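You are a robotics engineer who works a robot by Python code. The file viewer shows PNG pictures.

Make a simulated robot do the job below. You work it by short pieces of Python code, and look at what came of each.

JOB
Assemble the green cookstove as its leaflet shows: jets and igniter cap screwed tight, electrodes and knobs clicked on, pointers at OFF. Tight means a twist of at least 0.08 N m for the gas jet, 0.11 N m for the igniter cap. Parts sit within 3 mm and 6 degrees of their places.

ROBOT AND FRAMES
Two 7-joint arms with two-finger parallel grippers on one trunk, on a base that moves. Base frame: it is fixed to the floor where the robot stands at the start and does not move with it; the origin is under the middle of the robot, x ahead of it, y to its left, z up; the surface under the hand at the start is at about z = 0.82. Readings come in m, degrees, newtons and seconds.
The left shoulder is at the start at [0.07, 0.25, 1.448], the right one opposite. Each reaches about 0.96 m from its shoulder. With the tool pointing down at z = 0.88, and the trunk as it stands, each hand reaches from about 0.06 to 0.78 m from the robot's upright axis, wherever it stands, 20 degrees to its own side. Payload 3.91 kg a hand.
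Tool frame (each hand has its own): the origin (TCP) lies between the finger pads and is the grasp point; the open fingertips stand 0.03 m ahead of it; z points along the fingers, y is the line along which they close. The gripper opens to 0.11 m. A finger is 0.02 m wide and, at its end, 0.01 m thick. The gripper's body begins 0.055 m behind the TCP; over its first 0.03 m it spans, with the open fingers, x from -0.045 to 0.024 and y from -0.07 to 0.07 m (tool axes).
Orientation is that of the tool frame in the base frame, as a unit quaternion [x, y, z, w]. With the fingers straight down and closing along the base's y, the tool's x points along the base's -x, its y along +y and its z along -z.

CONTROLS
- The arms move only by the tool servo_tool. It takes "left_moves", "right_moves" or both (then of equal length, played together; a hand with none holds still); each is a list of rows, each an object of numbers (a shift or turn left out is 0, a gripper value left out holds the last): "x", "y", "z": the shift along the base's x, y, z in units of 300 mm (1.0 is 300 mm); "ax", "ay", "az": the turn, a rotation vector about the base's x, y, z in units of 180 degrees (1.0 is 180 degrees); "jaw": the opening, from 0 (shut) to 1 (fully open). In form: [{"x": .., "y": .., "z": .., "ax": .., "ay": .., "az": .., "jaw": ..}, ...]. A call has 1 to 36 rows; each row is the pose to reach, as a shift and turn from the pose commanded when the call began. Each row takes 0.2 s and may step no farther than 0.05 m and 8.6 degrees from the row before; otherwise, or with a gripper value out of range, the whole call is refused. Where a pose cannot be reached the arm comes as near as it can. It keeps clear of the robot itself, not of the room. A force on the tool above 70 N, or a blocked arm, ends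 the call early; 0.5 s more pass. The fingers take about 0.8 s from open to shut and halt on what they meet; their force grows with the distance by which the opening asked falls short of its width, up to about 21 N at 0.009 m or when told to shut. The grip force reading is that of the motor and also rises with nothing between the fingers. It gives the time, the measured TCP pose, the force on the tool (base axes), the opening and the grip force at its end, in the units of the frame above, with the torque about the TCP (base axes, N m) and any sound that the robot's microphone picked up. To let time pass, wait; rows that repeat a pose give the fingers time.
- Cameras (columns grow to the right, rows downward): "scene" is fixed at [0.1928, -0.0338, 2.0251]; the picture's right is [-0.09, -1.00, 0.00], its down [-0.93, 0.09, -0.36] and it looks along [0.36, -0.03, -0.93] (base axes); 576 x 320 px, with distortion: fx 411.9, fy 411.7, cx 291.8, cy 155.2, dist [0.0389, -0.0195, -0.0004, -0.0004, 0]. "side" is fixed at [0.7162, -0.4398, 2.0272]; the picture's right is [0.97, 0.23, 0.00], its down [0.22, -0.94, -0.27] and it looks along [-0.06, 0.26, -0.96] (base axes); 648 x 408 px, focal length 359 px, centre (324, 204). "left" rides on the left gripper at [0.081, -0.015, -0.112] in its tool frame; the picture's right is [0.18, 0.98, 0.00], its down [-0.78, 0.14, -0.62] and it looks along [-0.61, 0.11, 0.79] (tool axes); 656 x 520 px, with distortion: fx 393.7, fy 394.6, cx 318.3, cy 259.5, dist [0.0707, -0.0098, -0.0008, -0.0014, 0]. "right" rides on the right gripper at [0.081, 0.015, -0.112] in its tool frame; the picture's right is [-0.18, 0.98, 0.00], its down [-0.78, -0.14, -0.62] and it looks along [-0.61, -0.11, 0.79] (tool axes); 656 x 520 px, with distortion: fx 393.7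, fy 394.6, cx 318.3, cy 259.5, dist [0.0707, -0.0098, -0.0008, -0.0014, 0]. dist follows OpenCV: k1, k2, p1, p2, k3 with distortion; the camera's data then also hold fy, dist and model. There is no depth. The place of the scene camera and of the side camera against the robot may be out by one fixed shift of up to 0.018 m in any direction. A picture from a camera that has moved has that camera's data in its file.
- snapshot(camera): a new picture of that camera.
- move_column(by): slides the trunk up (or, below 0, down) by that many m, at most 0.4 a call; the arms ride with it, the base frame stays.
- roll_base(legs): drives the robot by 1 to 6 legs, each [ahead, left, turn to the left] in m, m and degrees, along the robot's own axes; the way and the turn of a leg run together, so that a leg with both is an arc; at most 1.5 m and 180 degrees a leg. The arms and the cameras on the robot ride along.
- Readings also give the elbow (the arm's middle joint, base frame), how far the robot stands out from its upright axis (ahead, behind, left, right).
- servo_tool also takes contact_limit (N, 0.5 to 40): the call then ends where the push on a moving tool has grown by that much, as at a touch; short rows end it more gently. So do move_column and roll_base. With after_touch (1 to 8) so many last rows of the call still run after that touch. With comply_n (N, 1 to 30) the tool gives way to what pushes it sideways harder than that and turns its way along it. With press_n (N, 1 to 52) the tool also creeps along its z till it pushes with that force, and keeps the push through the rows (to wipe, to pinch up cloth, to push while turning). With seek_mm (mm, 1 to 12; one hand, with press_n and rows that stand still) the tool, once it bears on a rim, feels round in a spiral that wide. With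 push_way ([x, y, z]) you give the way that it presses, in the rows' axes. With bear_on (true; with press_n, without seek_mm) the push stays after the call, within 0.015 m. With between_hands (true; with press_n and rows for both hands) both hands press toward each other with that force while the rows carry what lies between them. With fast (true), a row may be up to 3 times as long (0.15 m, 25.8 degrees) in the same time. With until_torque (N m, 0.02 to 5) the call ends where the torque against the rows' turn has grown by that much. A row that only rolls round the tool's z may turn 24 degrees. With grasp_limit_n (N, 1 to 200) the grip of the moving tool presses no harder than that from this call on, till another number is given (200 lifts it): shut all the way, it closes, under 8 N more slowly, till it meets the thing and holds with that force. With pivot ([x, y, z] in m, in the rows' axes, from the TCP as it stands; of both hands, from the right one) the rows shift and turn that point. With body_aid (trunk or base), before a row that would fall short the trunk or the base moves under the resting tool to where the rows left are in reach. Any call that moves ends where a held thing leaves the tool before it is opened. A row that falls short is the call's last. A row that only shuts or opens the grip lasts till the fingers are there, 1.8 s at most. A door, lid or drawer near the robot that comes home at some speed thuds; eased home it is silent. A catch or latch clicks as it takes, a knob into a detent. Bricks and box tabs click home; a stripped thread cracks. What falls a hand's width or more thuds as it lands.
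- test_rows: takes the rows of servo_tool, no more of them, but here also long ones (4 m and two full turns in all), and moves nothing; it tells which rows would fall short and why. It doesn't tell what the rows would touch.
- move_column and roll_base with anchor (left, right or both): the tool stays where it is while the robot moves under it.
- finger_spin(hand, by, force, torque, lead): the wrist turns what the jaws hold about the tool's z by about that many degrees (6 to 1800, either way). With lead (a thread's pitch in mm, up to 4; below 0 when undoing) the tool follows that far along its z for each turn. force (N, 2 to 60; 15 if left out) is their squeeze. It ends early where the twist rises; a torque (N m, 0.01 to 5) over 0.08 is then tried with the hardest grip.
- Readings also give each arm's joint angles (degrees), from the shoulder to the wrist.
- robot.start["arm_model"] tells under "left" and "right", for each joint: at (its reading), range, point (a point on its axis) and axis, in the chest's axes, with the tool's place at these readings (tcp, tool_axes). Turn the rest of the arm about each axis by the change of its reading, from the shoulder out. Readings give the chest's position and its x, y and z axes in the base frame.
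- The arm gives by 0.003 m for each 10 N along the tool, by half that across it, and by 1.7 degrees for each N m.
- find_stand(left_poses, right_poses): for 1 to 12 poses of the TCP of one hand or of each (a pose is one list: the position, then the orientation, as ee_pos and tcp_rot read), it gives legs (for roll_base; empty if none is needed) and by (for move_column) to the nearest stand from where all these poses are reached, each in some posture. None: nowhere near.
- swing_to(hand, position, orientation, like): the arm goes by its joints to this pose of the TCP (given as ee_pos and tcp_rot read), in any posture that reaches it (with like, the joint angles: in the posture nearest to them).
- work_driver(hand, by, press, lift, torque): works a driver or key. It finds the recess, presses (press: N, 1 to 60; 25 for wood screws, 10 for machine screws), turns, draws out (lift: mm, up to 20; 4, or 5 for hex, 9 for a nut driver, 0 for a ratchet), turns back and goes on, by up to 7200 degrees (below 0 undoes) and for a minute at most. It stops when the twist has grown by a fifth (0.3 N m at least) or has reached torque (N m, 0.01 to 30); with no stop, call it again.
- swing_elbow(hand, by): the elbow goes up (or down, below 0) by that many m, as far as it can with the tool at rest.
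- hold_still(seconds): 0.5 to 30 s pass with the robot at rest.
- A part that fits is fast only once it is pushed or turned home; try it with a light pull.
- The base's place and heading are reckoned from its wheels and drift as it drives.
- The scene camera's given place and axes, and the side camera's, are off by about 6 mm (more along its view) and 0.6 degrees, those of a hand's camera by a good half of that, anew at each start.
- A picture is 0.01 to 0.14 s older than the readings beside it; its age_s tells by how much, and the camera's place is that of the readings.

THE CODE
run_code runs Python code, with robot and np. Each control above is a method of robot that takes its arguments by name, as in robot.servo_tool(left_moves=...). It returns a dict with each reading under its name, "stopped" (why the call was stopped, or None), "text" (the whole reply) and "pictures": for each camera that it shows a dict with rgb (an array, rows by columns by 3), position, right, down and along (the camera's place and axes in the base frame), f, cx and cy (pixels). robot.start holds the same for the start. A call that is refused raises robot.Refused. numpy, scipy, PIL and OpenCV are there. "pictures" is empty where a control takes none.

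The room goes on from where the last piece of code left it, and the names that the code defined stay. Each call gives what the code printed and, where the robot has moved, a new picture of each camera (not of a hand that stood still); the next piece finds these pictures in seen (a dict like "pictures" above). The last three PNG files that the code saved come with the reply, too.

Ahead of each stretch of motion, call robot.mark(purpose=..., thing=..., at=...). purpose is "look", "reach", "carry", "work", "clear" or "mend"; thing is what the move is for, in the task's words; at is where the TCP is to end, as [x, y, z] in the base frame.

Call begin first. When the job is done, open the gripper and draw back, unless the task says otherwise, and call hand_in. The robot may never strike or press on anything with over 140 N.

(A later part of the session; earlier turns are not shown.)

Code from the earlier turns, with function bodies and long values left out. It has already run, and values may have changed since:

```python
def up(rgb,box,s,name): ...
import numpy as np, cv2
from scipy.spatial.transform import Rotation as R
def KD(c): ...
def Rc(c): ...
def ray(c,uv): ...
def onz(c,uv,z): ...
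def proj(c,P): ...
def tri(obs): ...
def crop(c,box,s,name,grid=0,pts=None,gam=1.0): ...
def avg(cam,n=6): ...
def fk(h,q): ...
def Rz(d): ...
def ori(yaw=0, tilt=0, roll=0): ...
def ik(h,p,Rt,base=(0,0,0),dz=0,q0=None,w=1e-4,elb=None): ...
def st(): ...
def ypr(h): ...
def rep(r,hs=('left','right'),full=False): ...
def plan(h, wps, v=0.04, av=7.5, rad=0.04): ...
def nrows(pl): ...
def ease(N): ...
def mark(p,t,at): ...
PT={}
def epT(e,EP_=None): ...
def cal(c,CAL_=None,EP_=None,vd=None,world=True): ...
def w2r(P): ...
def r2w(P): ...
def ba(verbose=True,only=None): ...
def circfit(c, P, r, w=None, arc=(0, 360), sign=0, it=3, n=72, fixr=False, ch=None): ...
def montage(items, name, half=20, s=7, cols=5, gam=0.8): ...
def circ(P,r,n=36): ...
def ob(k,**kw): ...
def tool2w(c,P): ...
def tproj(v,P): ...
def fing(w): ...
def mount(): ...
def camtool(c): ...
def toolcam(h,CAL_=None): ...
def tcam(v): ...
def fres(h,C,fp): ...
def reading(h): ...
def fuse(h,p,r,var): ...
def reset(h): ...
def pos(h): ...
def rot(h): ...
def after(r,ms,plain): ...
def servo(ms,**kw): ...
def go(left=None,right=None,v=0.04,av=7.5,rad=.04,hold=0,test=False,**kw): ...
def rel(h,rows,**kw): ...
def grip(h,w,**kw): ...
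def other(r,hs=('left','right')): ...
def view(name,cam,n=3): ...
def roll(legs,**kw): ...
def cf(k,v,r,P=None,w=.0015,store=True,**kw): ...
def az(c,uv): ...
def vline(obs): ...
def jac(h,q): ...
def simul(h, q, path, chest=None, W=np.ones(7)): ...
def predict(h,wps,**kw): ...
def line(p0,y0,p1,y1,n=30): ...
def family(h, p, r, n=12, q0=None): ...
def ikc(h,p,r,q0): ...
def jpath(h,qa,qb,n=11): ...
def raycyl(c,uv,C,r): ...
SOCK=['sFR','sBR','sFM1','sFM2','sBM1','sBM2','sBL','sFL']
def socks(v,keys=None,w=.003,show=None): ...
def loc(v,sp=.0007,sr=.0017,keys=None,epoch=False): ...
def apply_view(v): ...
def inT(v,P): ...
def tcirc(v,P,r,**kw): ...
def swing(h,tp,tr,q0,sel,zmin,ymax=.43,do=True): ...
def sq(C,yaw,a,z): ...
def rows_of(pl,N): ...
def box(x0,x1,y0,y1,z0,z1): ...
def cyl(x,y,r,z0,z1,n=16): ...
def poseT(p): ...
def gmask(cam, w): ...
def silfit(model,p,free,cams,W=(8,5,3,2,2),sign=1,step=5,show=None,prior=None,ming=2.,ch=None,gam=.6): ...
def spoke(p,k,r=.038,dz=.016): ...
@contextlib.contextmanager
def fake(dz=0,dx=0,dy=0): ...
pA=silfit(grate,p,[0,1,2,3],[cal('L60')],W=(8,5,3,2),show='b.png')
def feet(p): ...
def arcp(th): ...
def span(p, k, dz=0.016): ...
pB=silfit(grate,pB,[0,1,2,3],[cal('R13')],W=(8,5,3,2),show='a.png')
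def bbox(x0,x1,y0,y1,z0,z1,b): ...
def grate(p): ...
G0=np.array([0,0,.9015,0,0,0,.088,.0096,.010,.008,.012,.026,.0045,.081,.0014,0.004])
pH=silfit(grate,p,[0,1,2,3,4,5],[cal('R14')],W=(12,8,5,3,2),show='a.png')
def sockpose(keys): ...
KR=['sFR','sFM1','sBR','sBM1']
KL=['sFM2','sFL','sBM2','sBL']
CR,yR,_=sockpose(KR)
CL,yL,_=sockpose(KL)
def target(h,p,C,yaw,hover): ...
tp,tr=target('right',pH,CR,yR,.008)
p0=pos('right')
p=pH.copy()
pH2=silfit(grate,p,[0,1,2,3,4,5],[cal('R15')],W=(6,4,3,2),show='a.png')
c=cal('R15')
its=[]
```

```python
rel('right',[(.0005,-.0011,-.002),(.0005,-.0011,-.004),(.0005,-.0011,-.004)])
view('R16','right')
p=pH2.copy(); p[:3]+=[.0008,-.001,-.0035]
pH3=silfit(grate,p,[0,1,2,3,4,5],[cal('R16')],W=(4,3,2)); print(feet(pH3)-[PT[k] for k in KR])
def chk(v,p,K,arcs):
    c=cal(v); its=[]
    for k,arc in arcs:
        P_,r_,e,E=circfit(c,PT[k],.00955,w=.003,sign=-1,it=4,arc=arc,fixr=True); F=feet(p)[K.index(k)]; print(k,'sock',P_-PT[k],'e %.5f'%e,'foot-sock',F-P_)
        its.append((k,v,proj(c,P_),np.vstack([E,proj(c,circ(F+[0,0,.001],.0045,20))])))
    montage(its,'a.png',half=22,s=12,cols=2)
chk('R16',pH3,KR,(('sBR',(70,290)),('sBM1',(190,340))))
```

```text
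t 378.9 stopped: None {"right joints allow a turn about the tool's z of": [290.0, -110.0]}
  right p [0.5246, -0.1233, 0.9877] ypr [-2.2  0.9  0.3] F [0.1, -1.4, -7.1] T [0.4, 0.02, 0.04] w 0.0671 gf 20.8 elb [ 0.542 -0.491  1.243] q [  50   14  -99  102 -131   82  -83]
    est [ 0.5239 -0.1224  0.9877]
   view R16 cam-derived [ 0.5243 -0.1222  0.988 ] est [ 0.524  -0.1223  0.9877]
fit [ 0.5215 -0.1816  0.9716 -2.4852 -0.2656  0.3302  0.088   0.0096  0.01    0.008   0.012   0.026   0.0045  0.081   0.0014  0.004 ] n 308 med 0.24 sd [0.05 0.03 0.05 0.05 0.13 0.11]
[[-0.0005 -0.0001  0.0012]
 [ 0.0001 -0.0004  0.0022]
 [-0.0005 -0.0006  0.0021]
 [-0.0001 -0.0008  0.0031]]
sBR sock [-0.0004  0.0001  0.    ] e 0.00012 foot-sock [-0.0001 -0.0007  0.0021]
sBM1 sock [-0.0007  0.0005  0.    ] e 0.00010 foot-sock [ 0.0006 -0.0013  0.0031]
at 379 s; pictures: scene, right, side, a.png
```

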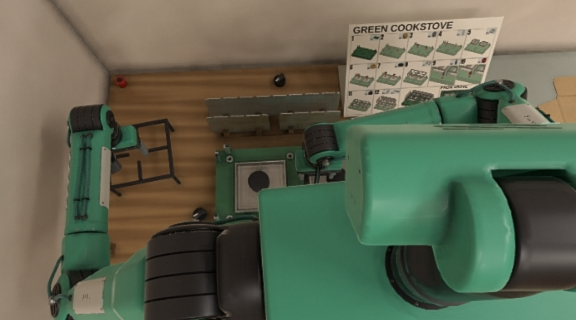

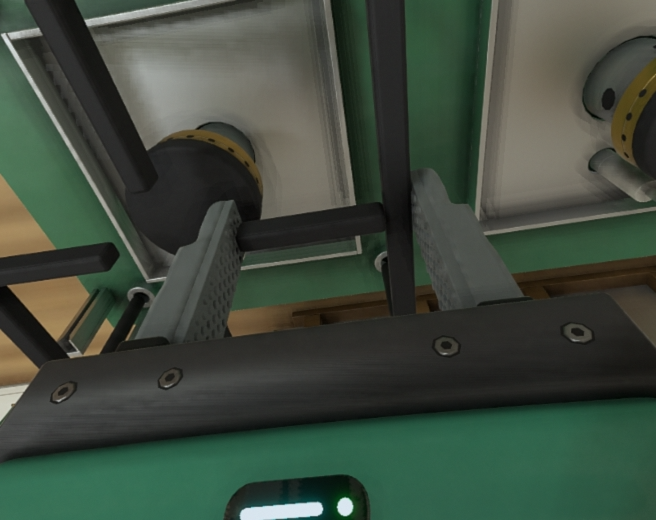

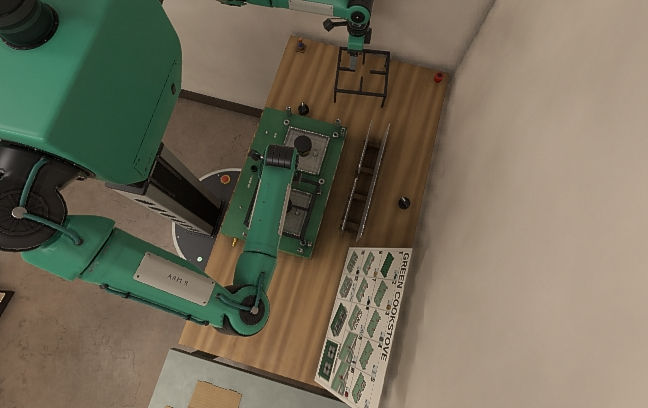

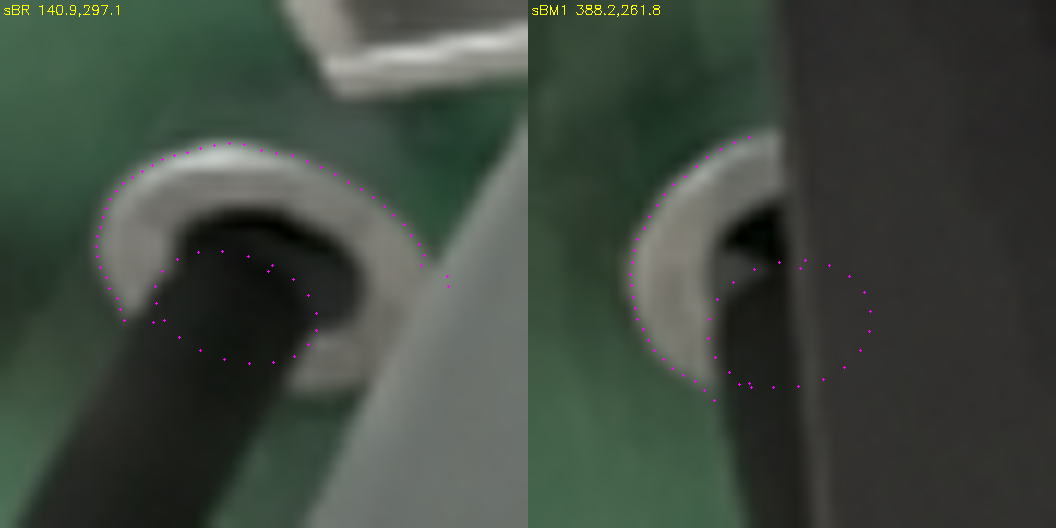

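```python
z0=pos('right')[2]
r=rel('right',[(0,.0007,-.0008,.12)]+[(0,.0007,-.002-.0016*i,.12) for i in range(9)],contact_limit=4)
print('down',z0-pos('right')[2])
view('R17','right')
p=pH3.copy(); p[2]-=z0-pos('right')[2]
pH4=silfit(grate,p,[0,1,2,3,4,5],[cal('R17')],W=(4,3,2)); chk('R17',pH4,KR,(('sBR',(70,290)),('sBM1',(190,340))))
```

```text
t 381.3 stopped: stopped in row 9 (right hand): the force on the tool changed by as much as was asked; the commanded pose now lies on the row's line, as far along as the tool got {"right joints allow a turn about the tool's z of": [290.0, -110.0]}
  right p [0.5251, -0.1213, 0.9791] ypr [-1.9  0.6 -0. ] F [-0.3, 1.5, -6.9] T [0.41, 0.01, -0.06] w 0.0671 gf 20.7 elb [ 0.538 -0.484  1.243] q [  50   13 -100  101 -132   81  -83]
    est [ 0.5251 -0.1213  0.9791]
down 0.008636069350205555
   view R17 cam-derived [ 0.5235 -0.1226  0.9783] est [ 0.5243 -0.122   0.9787]
fit [ 0.5222 -0.1813  0.9628 -2.263  -0.2804  0.0791  0.088   0.0096  0.01    0.008   0.012   0.026   0.0045  0.081   0.0014  0.004 ] n 309 med 0.22 sd [0.05 0.03 0.05 0.04 0.14 0.11]
sBR sock [ 0.0006 -0.0014  0.    ] e 0.00010 foot-sock [-0.0001  0.001  -0.0063]
sBM1 sock [ 0.0006 -0.0005  0.    ] e 0.00008 foot-sock [-0.0004 -0.0001 -0.0061]
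at 381 s; pictures: scene, right, side, a.png
```

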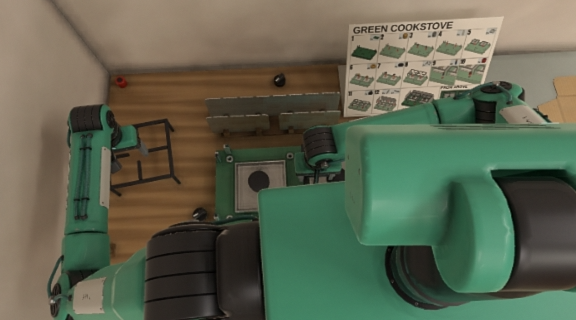

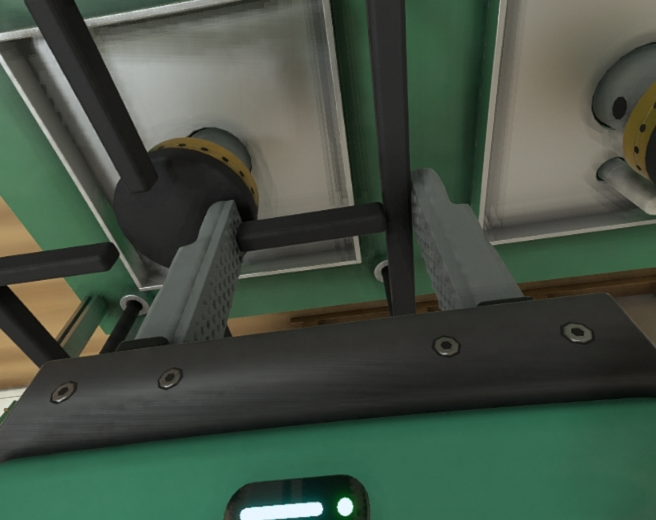

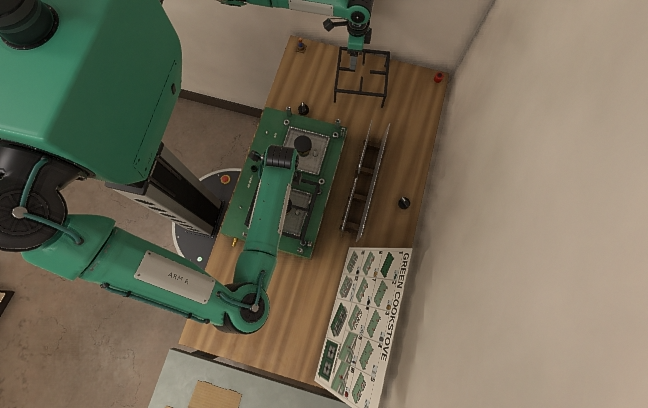

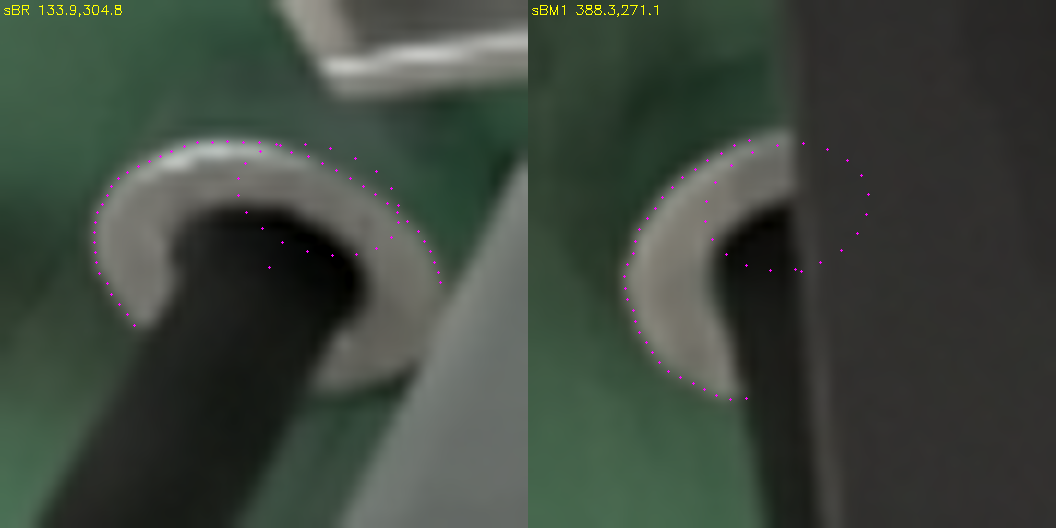

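```python
r=rel('right',[(0,0,-.001),(0,0,-.002),(0,0,-.002),(0,0,-.002)])
mark('clear','grate',[.50,-.40,1.08])
grip('right',.08)
p=G0.copy(); p[:4]=pA[:4]; p[2]=.9015
pA=silfit(grate,p,[0,1,2,3],[cal('L60')],W=(4,3,2))
gA=span(pA,-1,.016); print(gA)
o=predict('left',[(gA+[0,0,.05],ori(pA[3]),.088),(gA,None,None),(gA+[0,0,.145],None,None),([.528,-.028,1.062],ori(-2.3),None),([.528,-.028,.98],None,None)],rad=.02); print(np.round(o[::4],2))
r=rel('right',[(0,0,.012),(0,0,.035),(0,0,.05)])
view('R18','right')
p=pH4.copy()
pH5=silfit(grate,p,[0,1,2,3,4,5],[cal('R18')],W=(5,3,2),show='b.png')
```

```text
t 382.2 stopped: None {"right joints allow a turn about the tool's z of": [290.0, -110.0]}
  right p [0.5234, -0.1215, 0.9784] ypr [-2.   0.6 -0. ] F [1.0, 2.5, -5.2] T [0.32, 0.04, -0.14] w 0.0671 gf 21.0 elb [ 0.538 -0.484  1.243] q [  50   13 -100  101 -132   81  -83]
    {'right_mean force': [-0.06, 1.86, -4.84]}
    est [ 0.524  -0.1218  0.9773]
t 382.8 stopped: None {"right joints allow a turn about the tool's z of": [290.0, -110.0]}
  right p [0.5235, -0.123, 0.9783] ypr [-2.1  0.6  0. ] F [0.2, 0.6, 2.3] T [-0.06, -0.02, -0.04] w 0.0795 gf 0.0 elb [ 0.538 -0.487  1.243] q [  50   13 -100  101 -132   81  -83]
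    {'right_mean force': [0.11, 1.17, -0.64]}
    est [ 0.5239 -0.1221  0.9775]
fit [0.6615 0.3753 0.9013 6.524  0.     0.     0.088  0.0096 0.01   0.008  0.012  0.026  0.0045 0.081  0.0014 0.004 ] n 373 med 0.20 sd [0.03 0.03 0.06 0.04]
[0.6682 0.3163 0.9173]
pred q [  -2.   19.  -34.  114.   15. -102.   37.] elbow [0.241 0.2   1.114] max y 0.349 min z 1.113 err 0.0000
[[  -0.5    41.6     1.73   89.82   41.75  -90.85    5.25    0.25    0.35    1.2     0.  ]
 [   3.52   38.65   -2.3    87.45   38.79  -90.36    6.79    0.28    0.33    1.19    0.  ]
 [   6.78   35.76   -5.59   84.21   36.11  -89.02    7.66    0.3     0.32    1.18    0.  ]
 [   7.4    34.42   -6.75   80.85   34.98  -86.26    6.86    0.3     0.31    1.17    0.  ]
 [   7.58   33.86   -7.18   79.06   34.55  -84.73    6.31    0.3     0.3     1.17    0.  ]
 [   7.25   37.     -4.59   88.55   37.34  -93.52    9.32    0.3     0.32    1.18    0.  ]
 [   6.88   38.39   -2.97   99.31   39.57 -102.46   14.14    0.3     0.33    1.19    0.  ]
 [   1.66   28.54  -15.4   118.65   29.89 -109.71   28.81    0.27    0.27    1.14    0.  ]
 [   0.96   17.85  -32.64  123.13   17.04 -113.32   38.29    0.26    0.2     1.11    0.  ]
 [  -0.93   18.39  -33.73  118.4    15.47 -106.73   37.54    0.25    0.2     1.11    0.  ]]
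t 384.4 stopped: None {"right joints allow a turn about the tool's z of": [290.0, -110.0]}
  right p [0.5249, -0.1214, 1.0268] ypr [-2.1  0.6  0.1] F [0.2, -0.4, -0.6] T [0.01, -0.02, -0.02] w 0.0799 gf 0.0 elb [ 0.551 -0.491  1.257] q [  53   14  -98  106 -129   85  -81]
    est [ 0.5242 -0.1219  1.0273]
   view R18 cam-derived [ 0.5247 -0.1223  1.0265] est [ 0.5243 -0.122   1.0271]
fit [ 0.5221 -0.1818  0.9626 -2.4316 -0.3456 -0.3228  0.088   0.0096  0.01    0.008   0.012   0.026   0.0045  0.081   0.0014  0.004 ] n 408 med 0.21 sd [0.06 0.03 0.07 0.06 0.1  0.09]
at 384 s; pictures: scene, right, side, b.png
```

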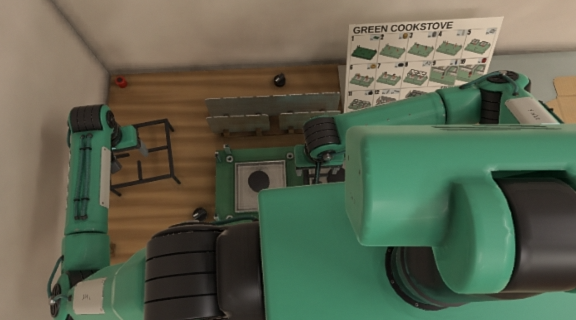

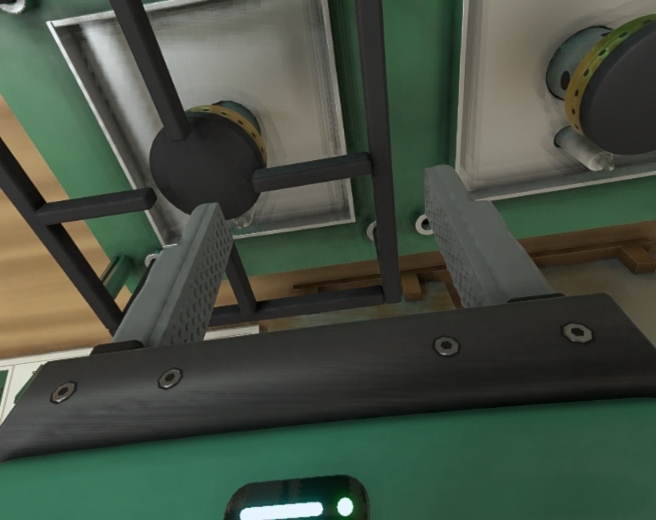

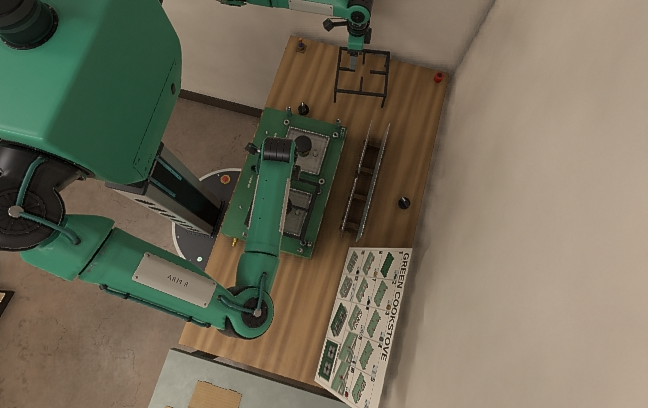

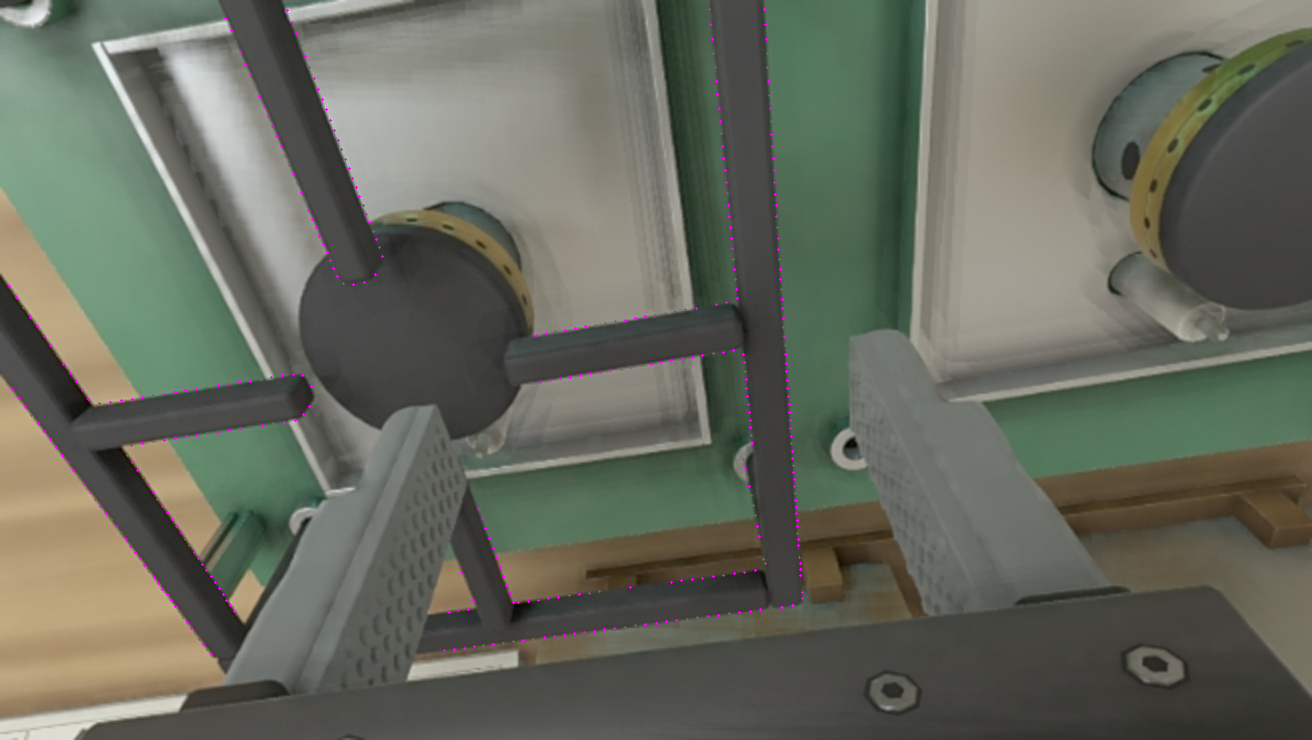

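```python
mark('reach','grate',gA)
o=predict('right',[([.50,-.22,1.07],ori(30),None),([.47,-.38,1.07],ori(88),None)])
go(left=[(gA+[0,0,.06],ori(pA[3]),.088),(gA+[0,0,.035],None,None)],right=[([.50,-.22,1.07],ori(30),None),([.47,-.38,1.07],ori(88),.04)],v=.04,rad=.02)
go(left=[(gA,None,None)],v=.015)
view('L61','left'); view('R19','right')
pA=silfit(grate,pA,[0,1,2,3,4,5],[cal('L61')],W=(8,5,3,2),show='a.png')
print(span(pA,-1,.016),pos('left'))
```

```text
pred q [  75.   50. -125.  135. -132.   67. -172.] elbow [ 0.492 -0.715  1.417] max y -0.490 min z 1.259 err 0.0000
t 387.6 stopped: None {"left joints allow a turn about the tool's z of": [200.0, -240.0], "right joints allow a turn about the tool's z of": [360.0, -10.0]}
  left p [0.6683, 0.3154, 0.9517] ypr [ 6.6  0.1 -0.1] F [-0.1, -0.7, 0.0] T [-0.05, -0.01, 0.03] w 0.0876 gf 0.0 elb [0.295 0.314 1.173] q [  7  35  -6  83  36 -88   8]
  right p [0.468, -0.3811, 1.0694] ypr [88.  -0.1 -0.1] F [0.3, 0.8, 0.3] T [0.0, -0.01, 0.01] w 0.0399 gf 0.1 elb [ 0.492 -0.719  1.414] q [  75   51 -124  136 -133   68 -171]
    est [0.6682 0.3159 0.952 ]
    est [ 0.4682 -0.381   1.0695]
t 388.7 stopped: None {"left joints allow a turn about the tool's z of": [190.0, -240.0]}
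  left p [0.6677, 0.3169, 0.9178] ypr [ 6.7  0.1 -0.1] F [-0.1, 0.0, 0.1] T [-0.05, 0.02, 0.01] w 0.0876 gf 0.1 elb [0.3   0.301 1.167] q [  8  34  -8  78  35 -84   6]
    est [0.668  0.3166 0.9175]
   view L61 cam-derived [0.6695 0.3174 0.9162] est [0.6684 0.3168 0.9171]
   view R19 cam-derived [ 0.4698 -0.3801  1.0707] est [ 0.4689 -0.3806  1.0701]
fit [ 0.6613  0.3752  0.9015  6.4426 -0.3449  0.0325  0.088   0.0096  0.01    0.008   0.012   0.026   0.0045  0.081   0.0014  0.004 ] n 327 med 0.20 sd [0.04 0.02 0.05 0.06 0.18 0.1 ]
[0.668  0.3162 0.9175] [0.6684 0.3168 0.9171]
at 389 s; pictures: scene, right, left, side, a.png
```

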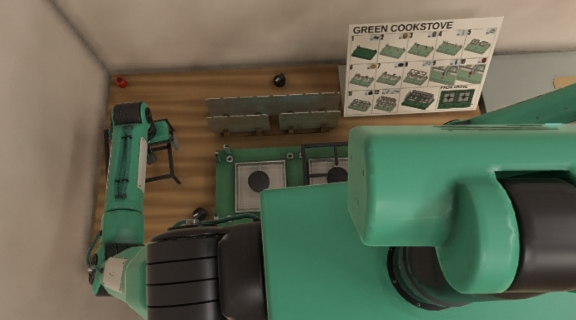

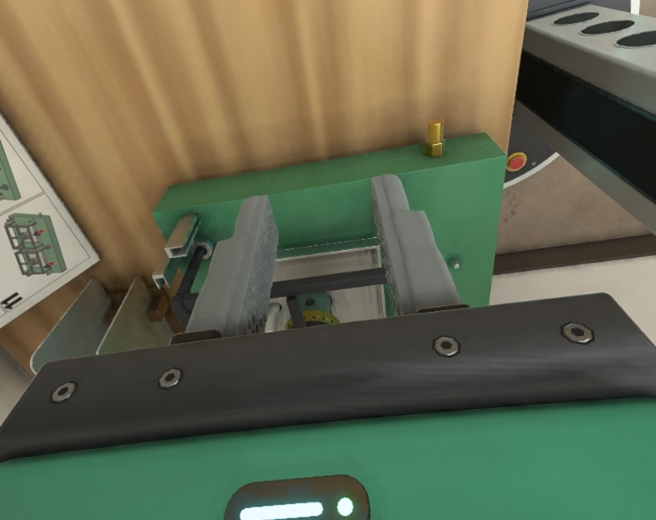

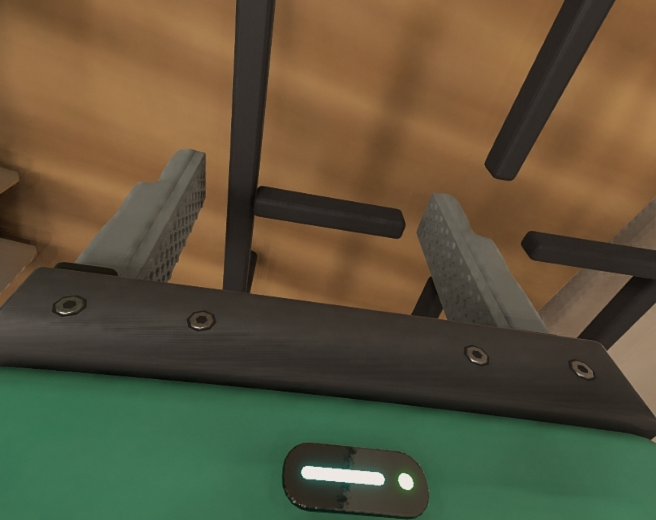

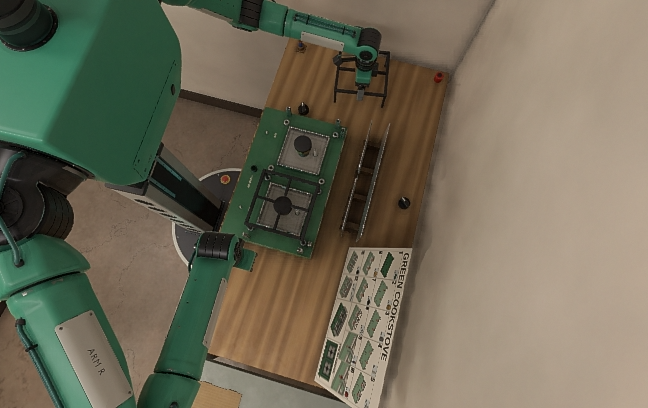

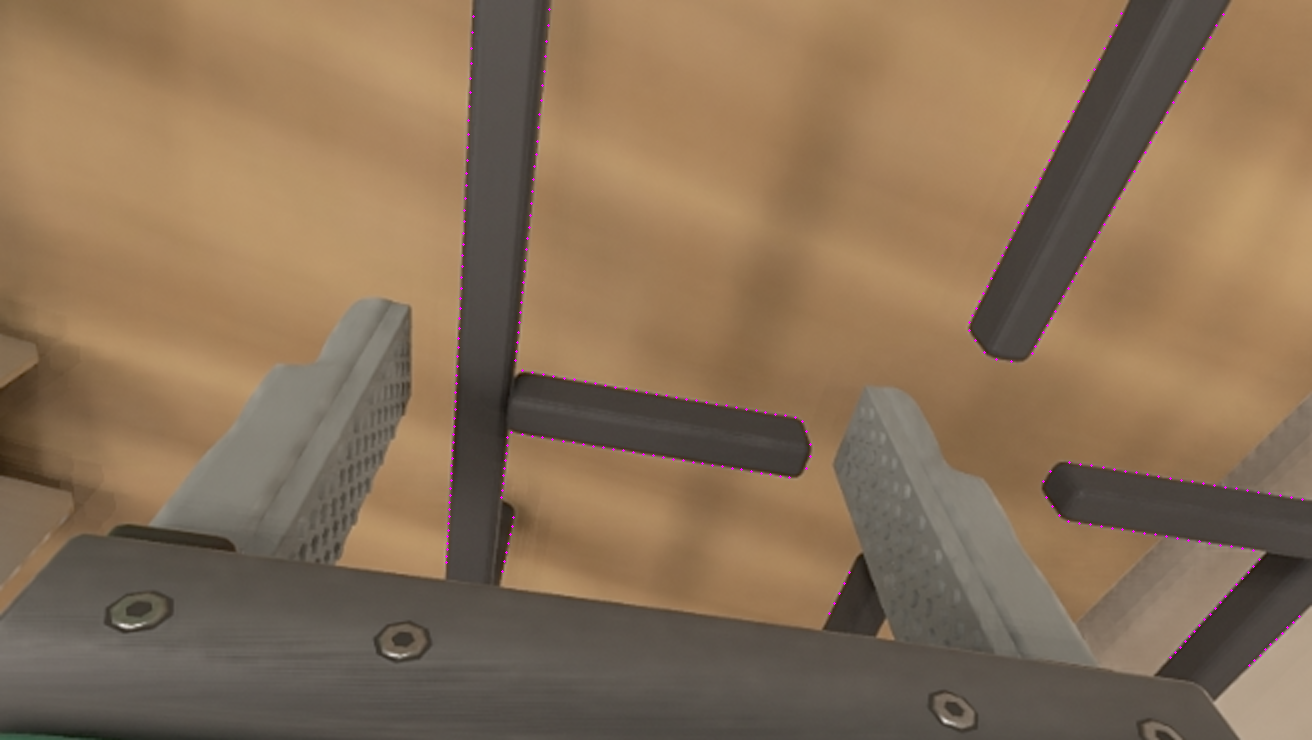

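```python
tp,tr=target('left',pA,CL,yL,.006); print(tp)
grip('left',0)
p0=pos('left')
mark('carry','grate',tp-[0,0,.013])
go(left=[([p0[0],p0[1],1.062],None,None),([.55,.20,1.062],ori(2),None),([tp[0],tp[1],1.062],tr,None),(tp,None,None)],v=.03,rad=.03,hold=1)
view('L62','left')
p=pA.copy(); p[:4]=[CL[0],CL[1],CL[2]+.082+.006,yL]
pH2=silfit(grate,p,[0,1,2,3,4,5],[cal('L62')],W=(8,6,4,3,2),show='b.png'); print(feet(pH2)-[PT[k] for k in KL])
chk('L62',pH2,KL,(('sBM2',(20,170)),('sBL',(70,290))))
```

```text
[ 0.5284 -0.0276  0.9911]
t 389.6 stopped: None {"left joints allow a turn about the tool's z of": [190.0, -240.0]}
  left p [0.6676, 0.3167, 0.9177] ypr [ 6.6  0.  -0.1] F [0.0, -1.4, -0.4] T [0.01, -0.07, -0.01] w 0.0665 gf 21.6 elb [0.302 0.303 1.168] q [  8  34  -8  78  34 -83   6]
    {'left_mean force': [0.07, -0.35, -0.14]}
    est [0.6682 0.3168 0.9173]
t 394.5 stopped: None {"left joints allow a turn about the tool's z of": [280.0, -140.0]}
  left p [0.529, -0.03, 0.9924] ypr [-2.2 -0.2  0.4] F [-0.5, -2.1, -1.4] T [0.21, 0.01, 0.04] w 0.0674 gf 21.0 elb [0.292 0.253 1.137] q [   6   27  -46  117   23 -100   49]
    est [ 0.5289 -0.0297  0.9922]
   view L62 cam-derived [ 0.5282 -0.0305  0.993 ] est [ 0.5286 -0.0301  0.9926]
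fit [ 0.5269  0.0304  0.9762 -2.6858  4.5584 -0.2302  0.088   0.0096  0.01    0.008   0.012   0.026   0.0045  0.081   0.0014  0.004 ] n 180 med 0.37 sd [0.14 0.04 0.23 0.07 0.5  0.15]
[[-0.0106 -0.0001  0.0144]
 [-0.0098 -0.0002  0.0137]
 [-0.0113 -0.0014  0.0004]
 [-0.0099 -0.0014 -0.0005]]
sBM2 sock [ 0.0001 -0.      0.    ] e 0.00004 foot-sock [-0.0115 -0.0014  0.0004]
sBL sock [ 0.0002 -0.0003  0.    ] e 0.00011 foot-sock [-0.0101 -0.0011 -0.0005]
at 395 s; pictures: scene, left, side, b.png, a.png
```

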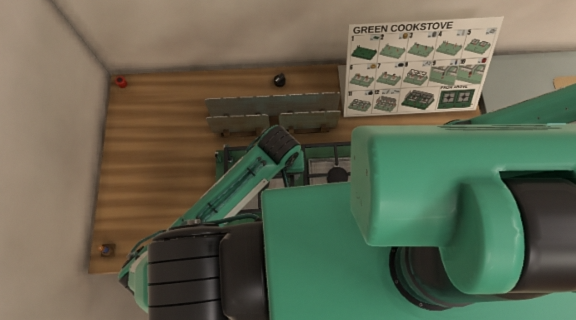

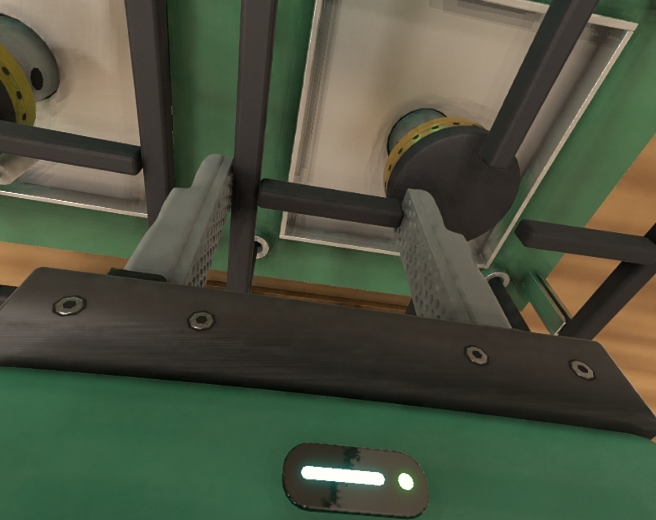

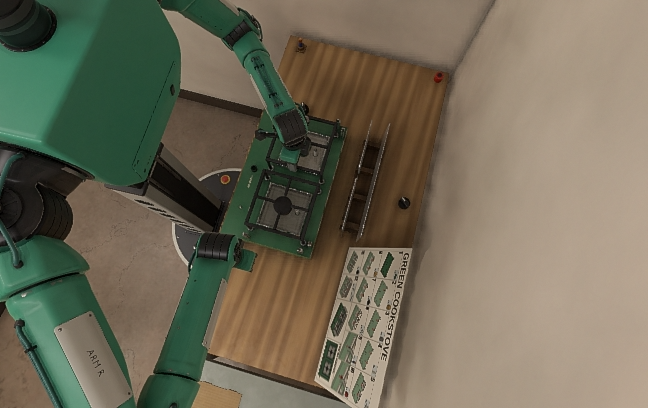

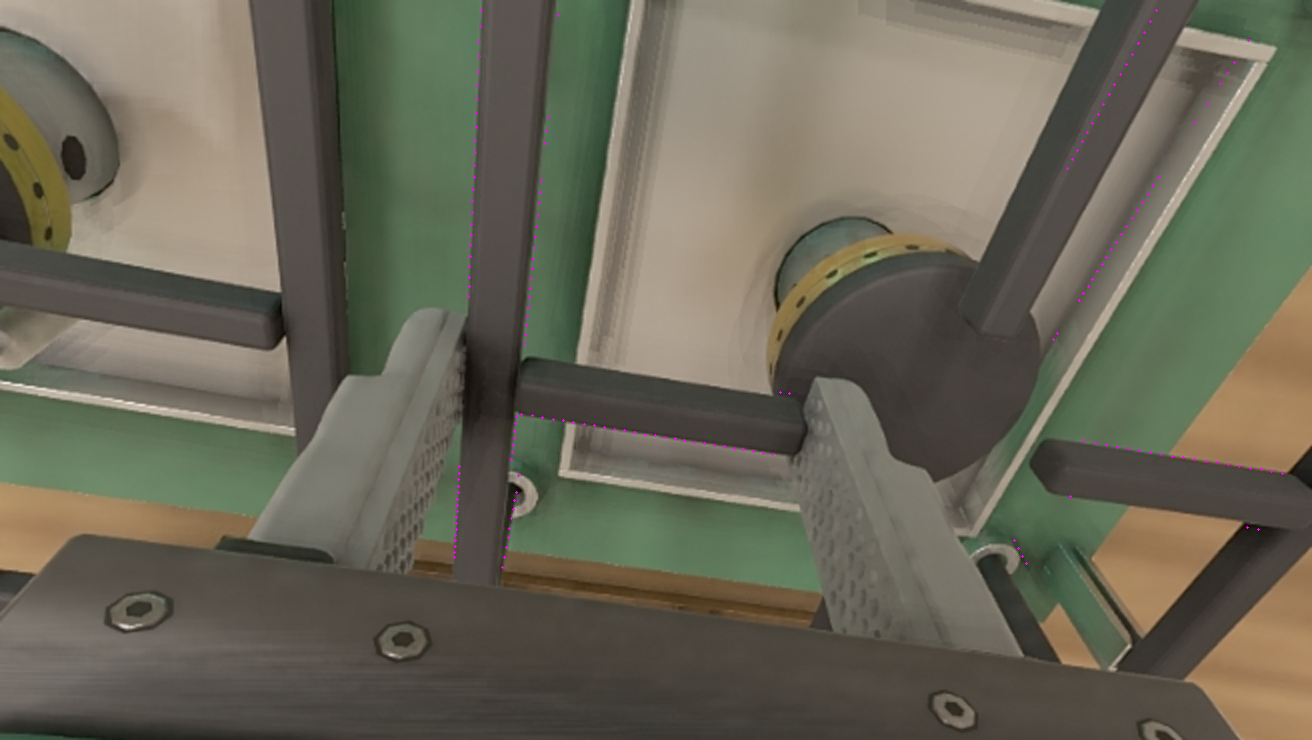

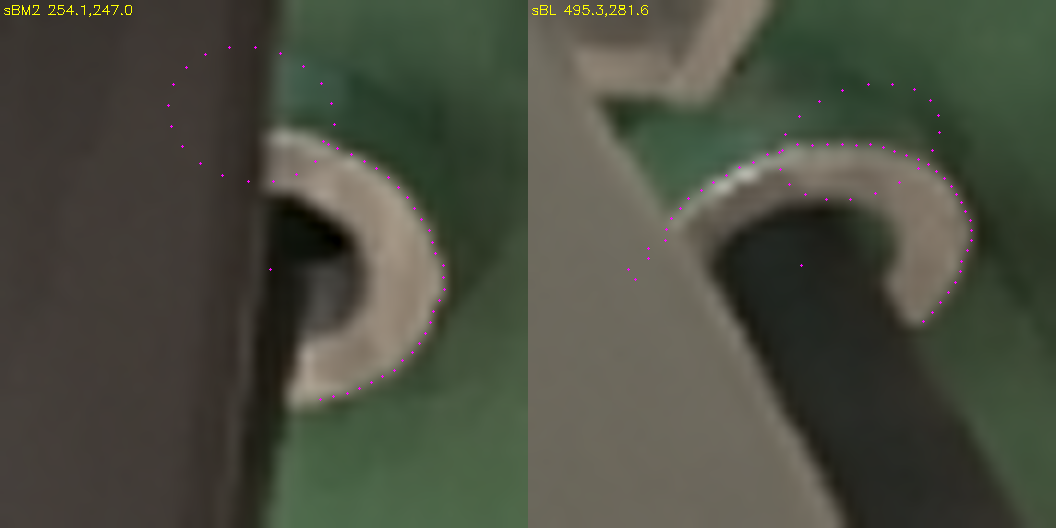

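```python
best=[]
for ro in(-3,-6,-9):
    p=pA.copy(); p[:6]=[CL[0],CL[1]-.002,.976+np.radians(ro)*.09,yL,0,ro]
    best.append(silfit(grate,p,[0,1,2,3,4,5],[cal('L62')],W=(12,8,6,4,3,2),show='b.png' if ro==-6 else None))
pH2=best[1]; print(feet(pH2)-[PT[k] for k in KL])
chk('L62',pH2,KL,(('sBM2',(20,170)),('sBL',(70,290))))
c=cal(view('D2','side')); crop(c,(250,95,360,200),9,'c.png',pts=proj(c,np.array([PT[k] for k in KL])),gam=.7)
```

```text
fit [ 0.5303  0.0295  0.9698 -2.18   -0.0953 -0.4368  0.088   0.0096  0.01    0.008   0.012   0.026   0.0045  0.081   0.0014  0.004 ] n 307 med 0.21 sd [0.05 0.03 0.06 0.05 0.16 0.1 ]
fit [ 0.5327  0.0291  0.9658 -2.561   3.6232 -1.0084  0.088   0.0096  0.01    0.008   0.012   0.026   0.0045  0.081   0.0014  0.004 ] n 240 med 0.31 sd [0.08 0.03 0.12 0.09 0.29 0.16]
fit [ 0.5301  0.0295  0.9628 -1.737  -4.5602 -7.5505  0.088   0.0096  0.01    0.008   0.012   0.026   0.0045  0.081   0.0014  0.004 ] n 157 med 0.42 sd [0.13 0.04 0.14 0.11 0.34 0.22]
[[-0.0033 -0.0028  0.0036]
 [-0.003  -0.0028  0.0005]
 [-0.0038 -0.0037 -0.0076]
 [-0.0029 -0.0037 -0.0108]]
sBM2 sock [ 0.0001 -0.      0.    ] e 0.00004 foot-sock [-0.004  -0.0037 -0.0076]
sBL sock [ 0.0002 -0.0003  0.    ] e 0.00011 foot-sock [-0.0031 -0.0034 -0.0108]
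at 395 s; pictures: b.png, a.png, c.png
```

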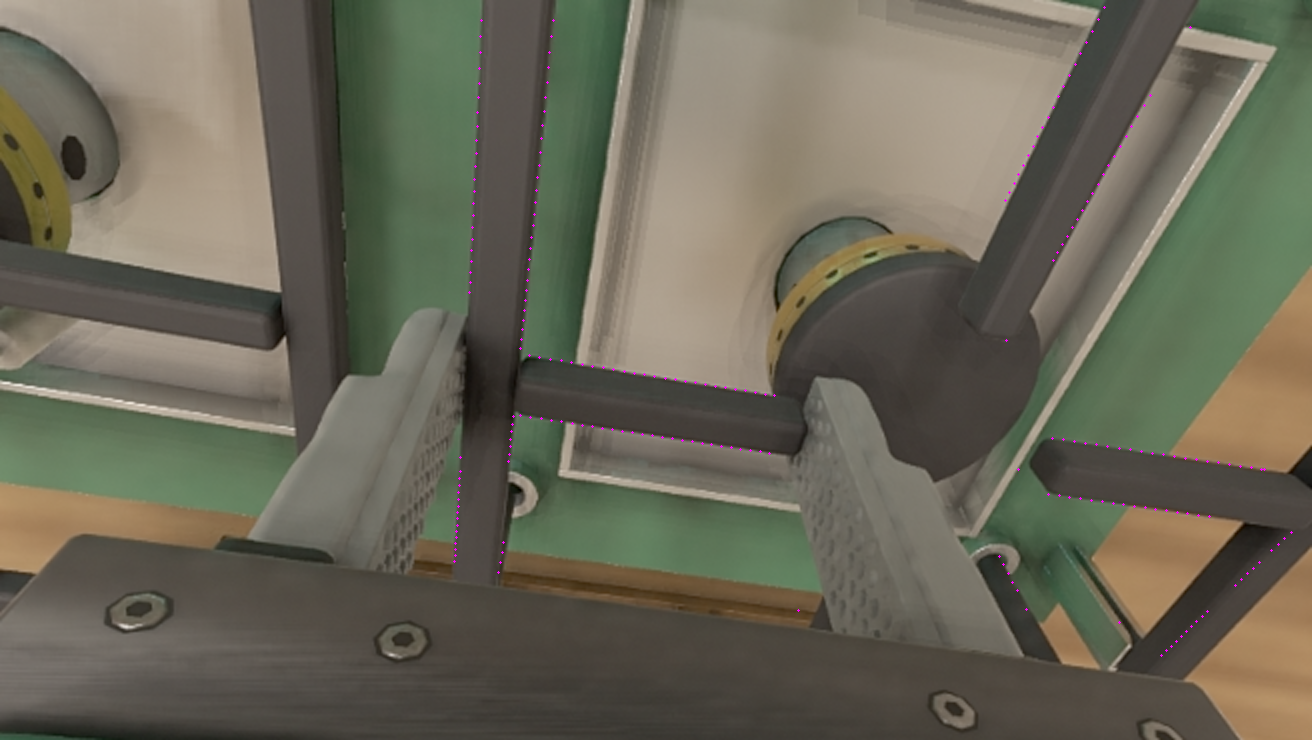

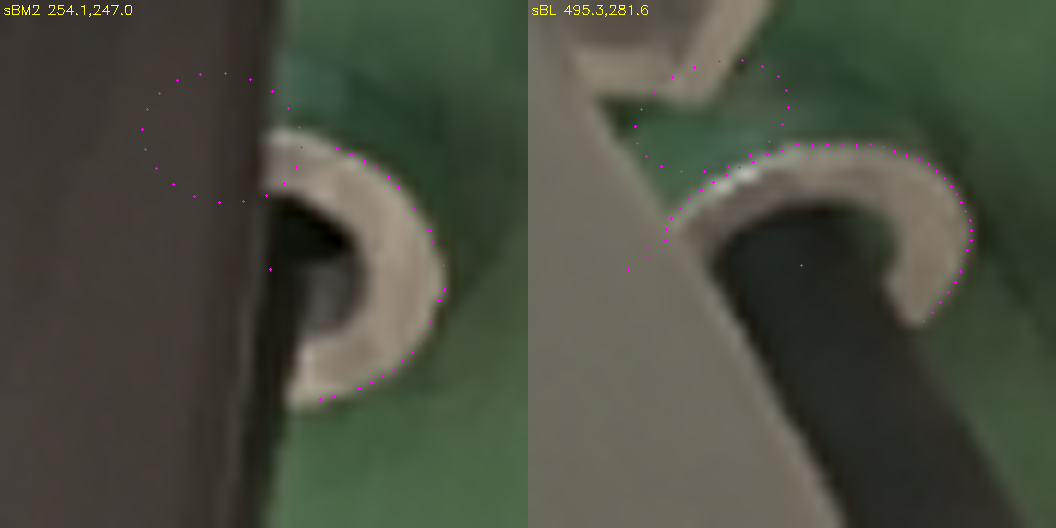

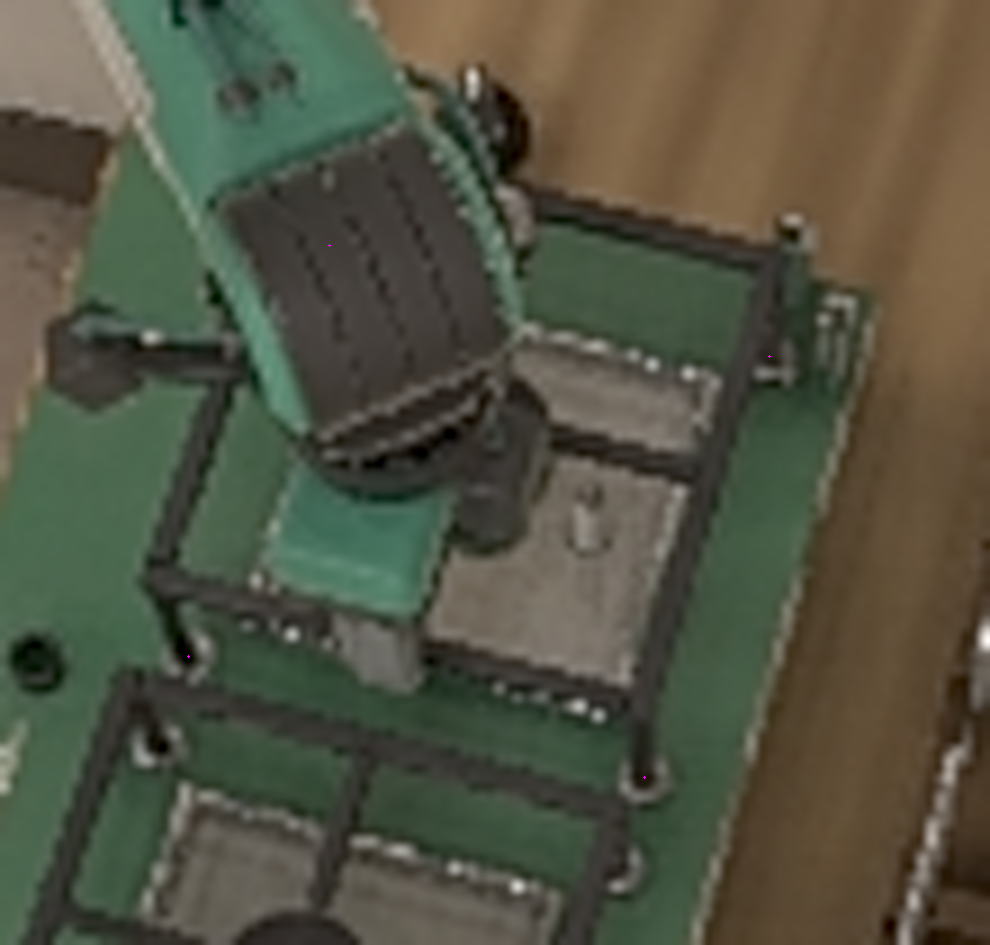

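```python
pH2=best[0]; D=feet(pH2)-[PT[k] for k in KL]; print(D)
chk('L62',pH2,KL,(('sBM2',(20,170)),('sBL',(70,290))))
d=-D.mean(0)
print('cmd',tp,'est',pos('left'))
```

```text
[[-0.0002 -0.0024  0.0009]
 [-0.0008 -0.0024 -0.0004]
 [-0.0002 -0.0022  0.0012]
 [-0.0003 -0.0021 -0.0003]]
sBM2 sock [ 0.0001 -0.      0.    ] e 0.00004 foot-sock [-0.0004 -0.0022  0.0012]
sBL sock [ 0.0002 -0.0003  0.    ] e 0.00011 foot-sock [-0.0005 -0.0018 -0.0003]
cmd [ 0.5284 -0.0276  0.9911] est [ 0.5286 -0.0301  0.9926]
at 395 s; pictures: a.png
```

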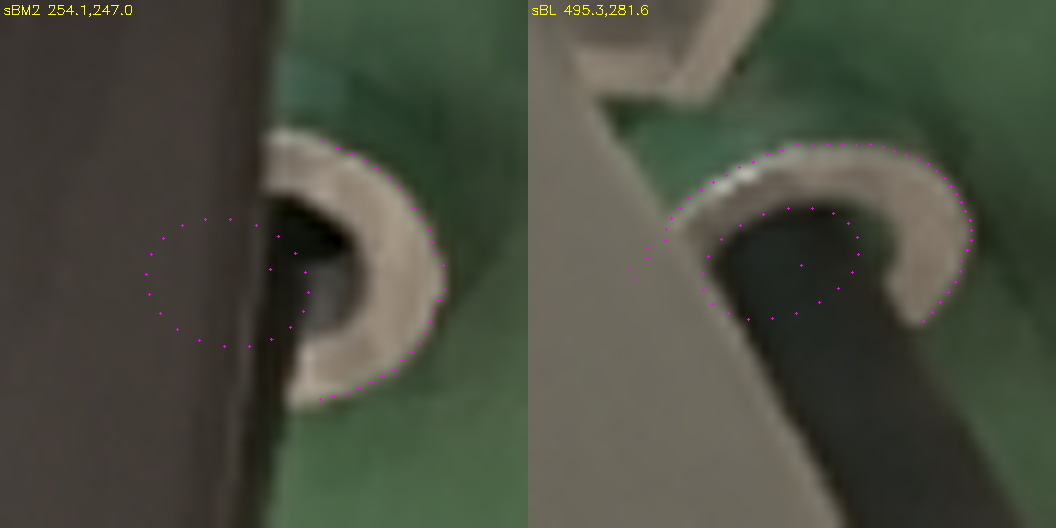

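```python
r=rel('left',[(.0002,.0006,.0004),(.0003,.0012,.0007),(.0003,.0012,.0007),(.0003,.0012,.0007)])
view('L63','left')
pH3=silfit(grate,pH2,[0,1,2,3,4,5],[cal('L63')],W=(6,4,3,2)); print(feet(pH3)-[PT[k] for k in KL])
chk('L63',pH3,KL,(('sBM2',(20,170)),('sBL',(70,290))))
```

```text
t 395.4 stopped: None {"left joints allow a turn about the tool's z of": [280.0, -140.0]}
  left p [0.5286, -0.0277, 0.9917] ypr [-2.2 -0.1  0.2] F [0.9, 0.3, -6.1] T [-0.28, 0.0, -0.02] w 0.0673 gf 21.1 elb [0.289 0.254 1.137] q [   6   28  -45  117   24 -100   49]
    {'left_mean force': [0.9, 0.76, -6.71]}
    est [ 0.5288 -0.0285  0.9928]
   view L63 cam-derived [ 0.5296 -0.0279  0.9926] est [ 0.529  -0.0284  0.9927]
fit [ 0.5307  0.0311  0.9698 -2.1726  0.2306 -0.5447  0.088   0.0096  0.01    0.008   0.012   0.026   0.0045  0.081   0.0014  0.004 ] n 302 med 0.20 sd [0.05 0.03 0.06 0.04 0.16 0.1 ]
[[-0.0002 -0.001   0.0016]
 [-0.0009 -0.001  -0.0001]
 [-0.0003 -0.0007  0.0009]
 [-0.0003 -0.0006 -0.001 ]]
sBM2 sock [0.     0.0001 0.    ] e 0.00006 foot-sock [-0.0003 -0.0008  0.0009]
sBL sock [0.0009 0.0013 0.    ] e 0.00018 foot-sock [-0.0012 -0.0019 -0.001 ]
at 395 s; pictures: scene, side, a.png
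```

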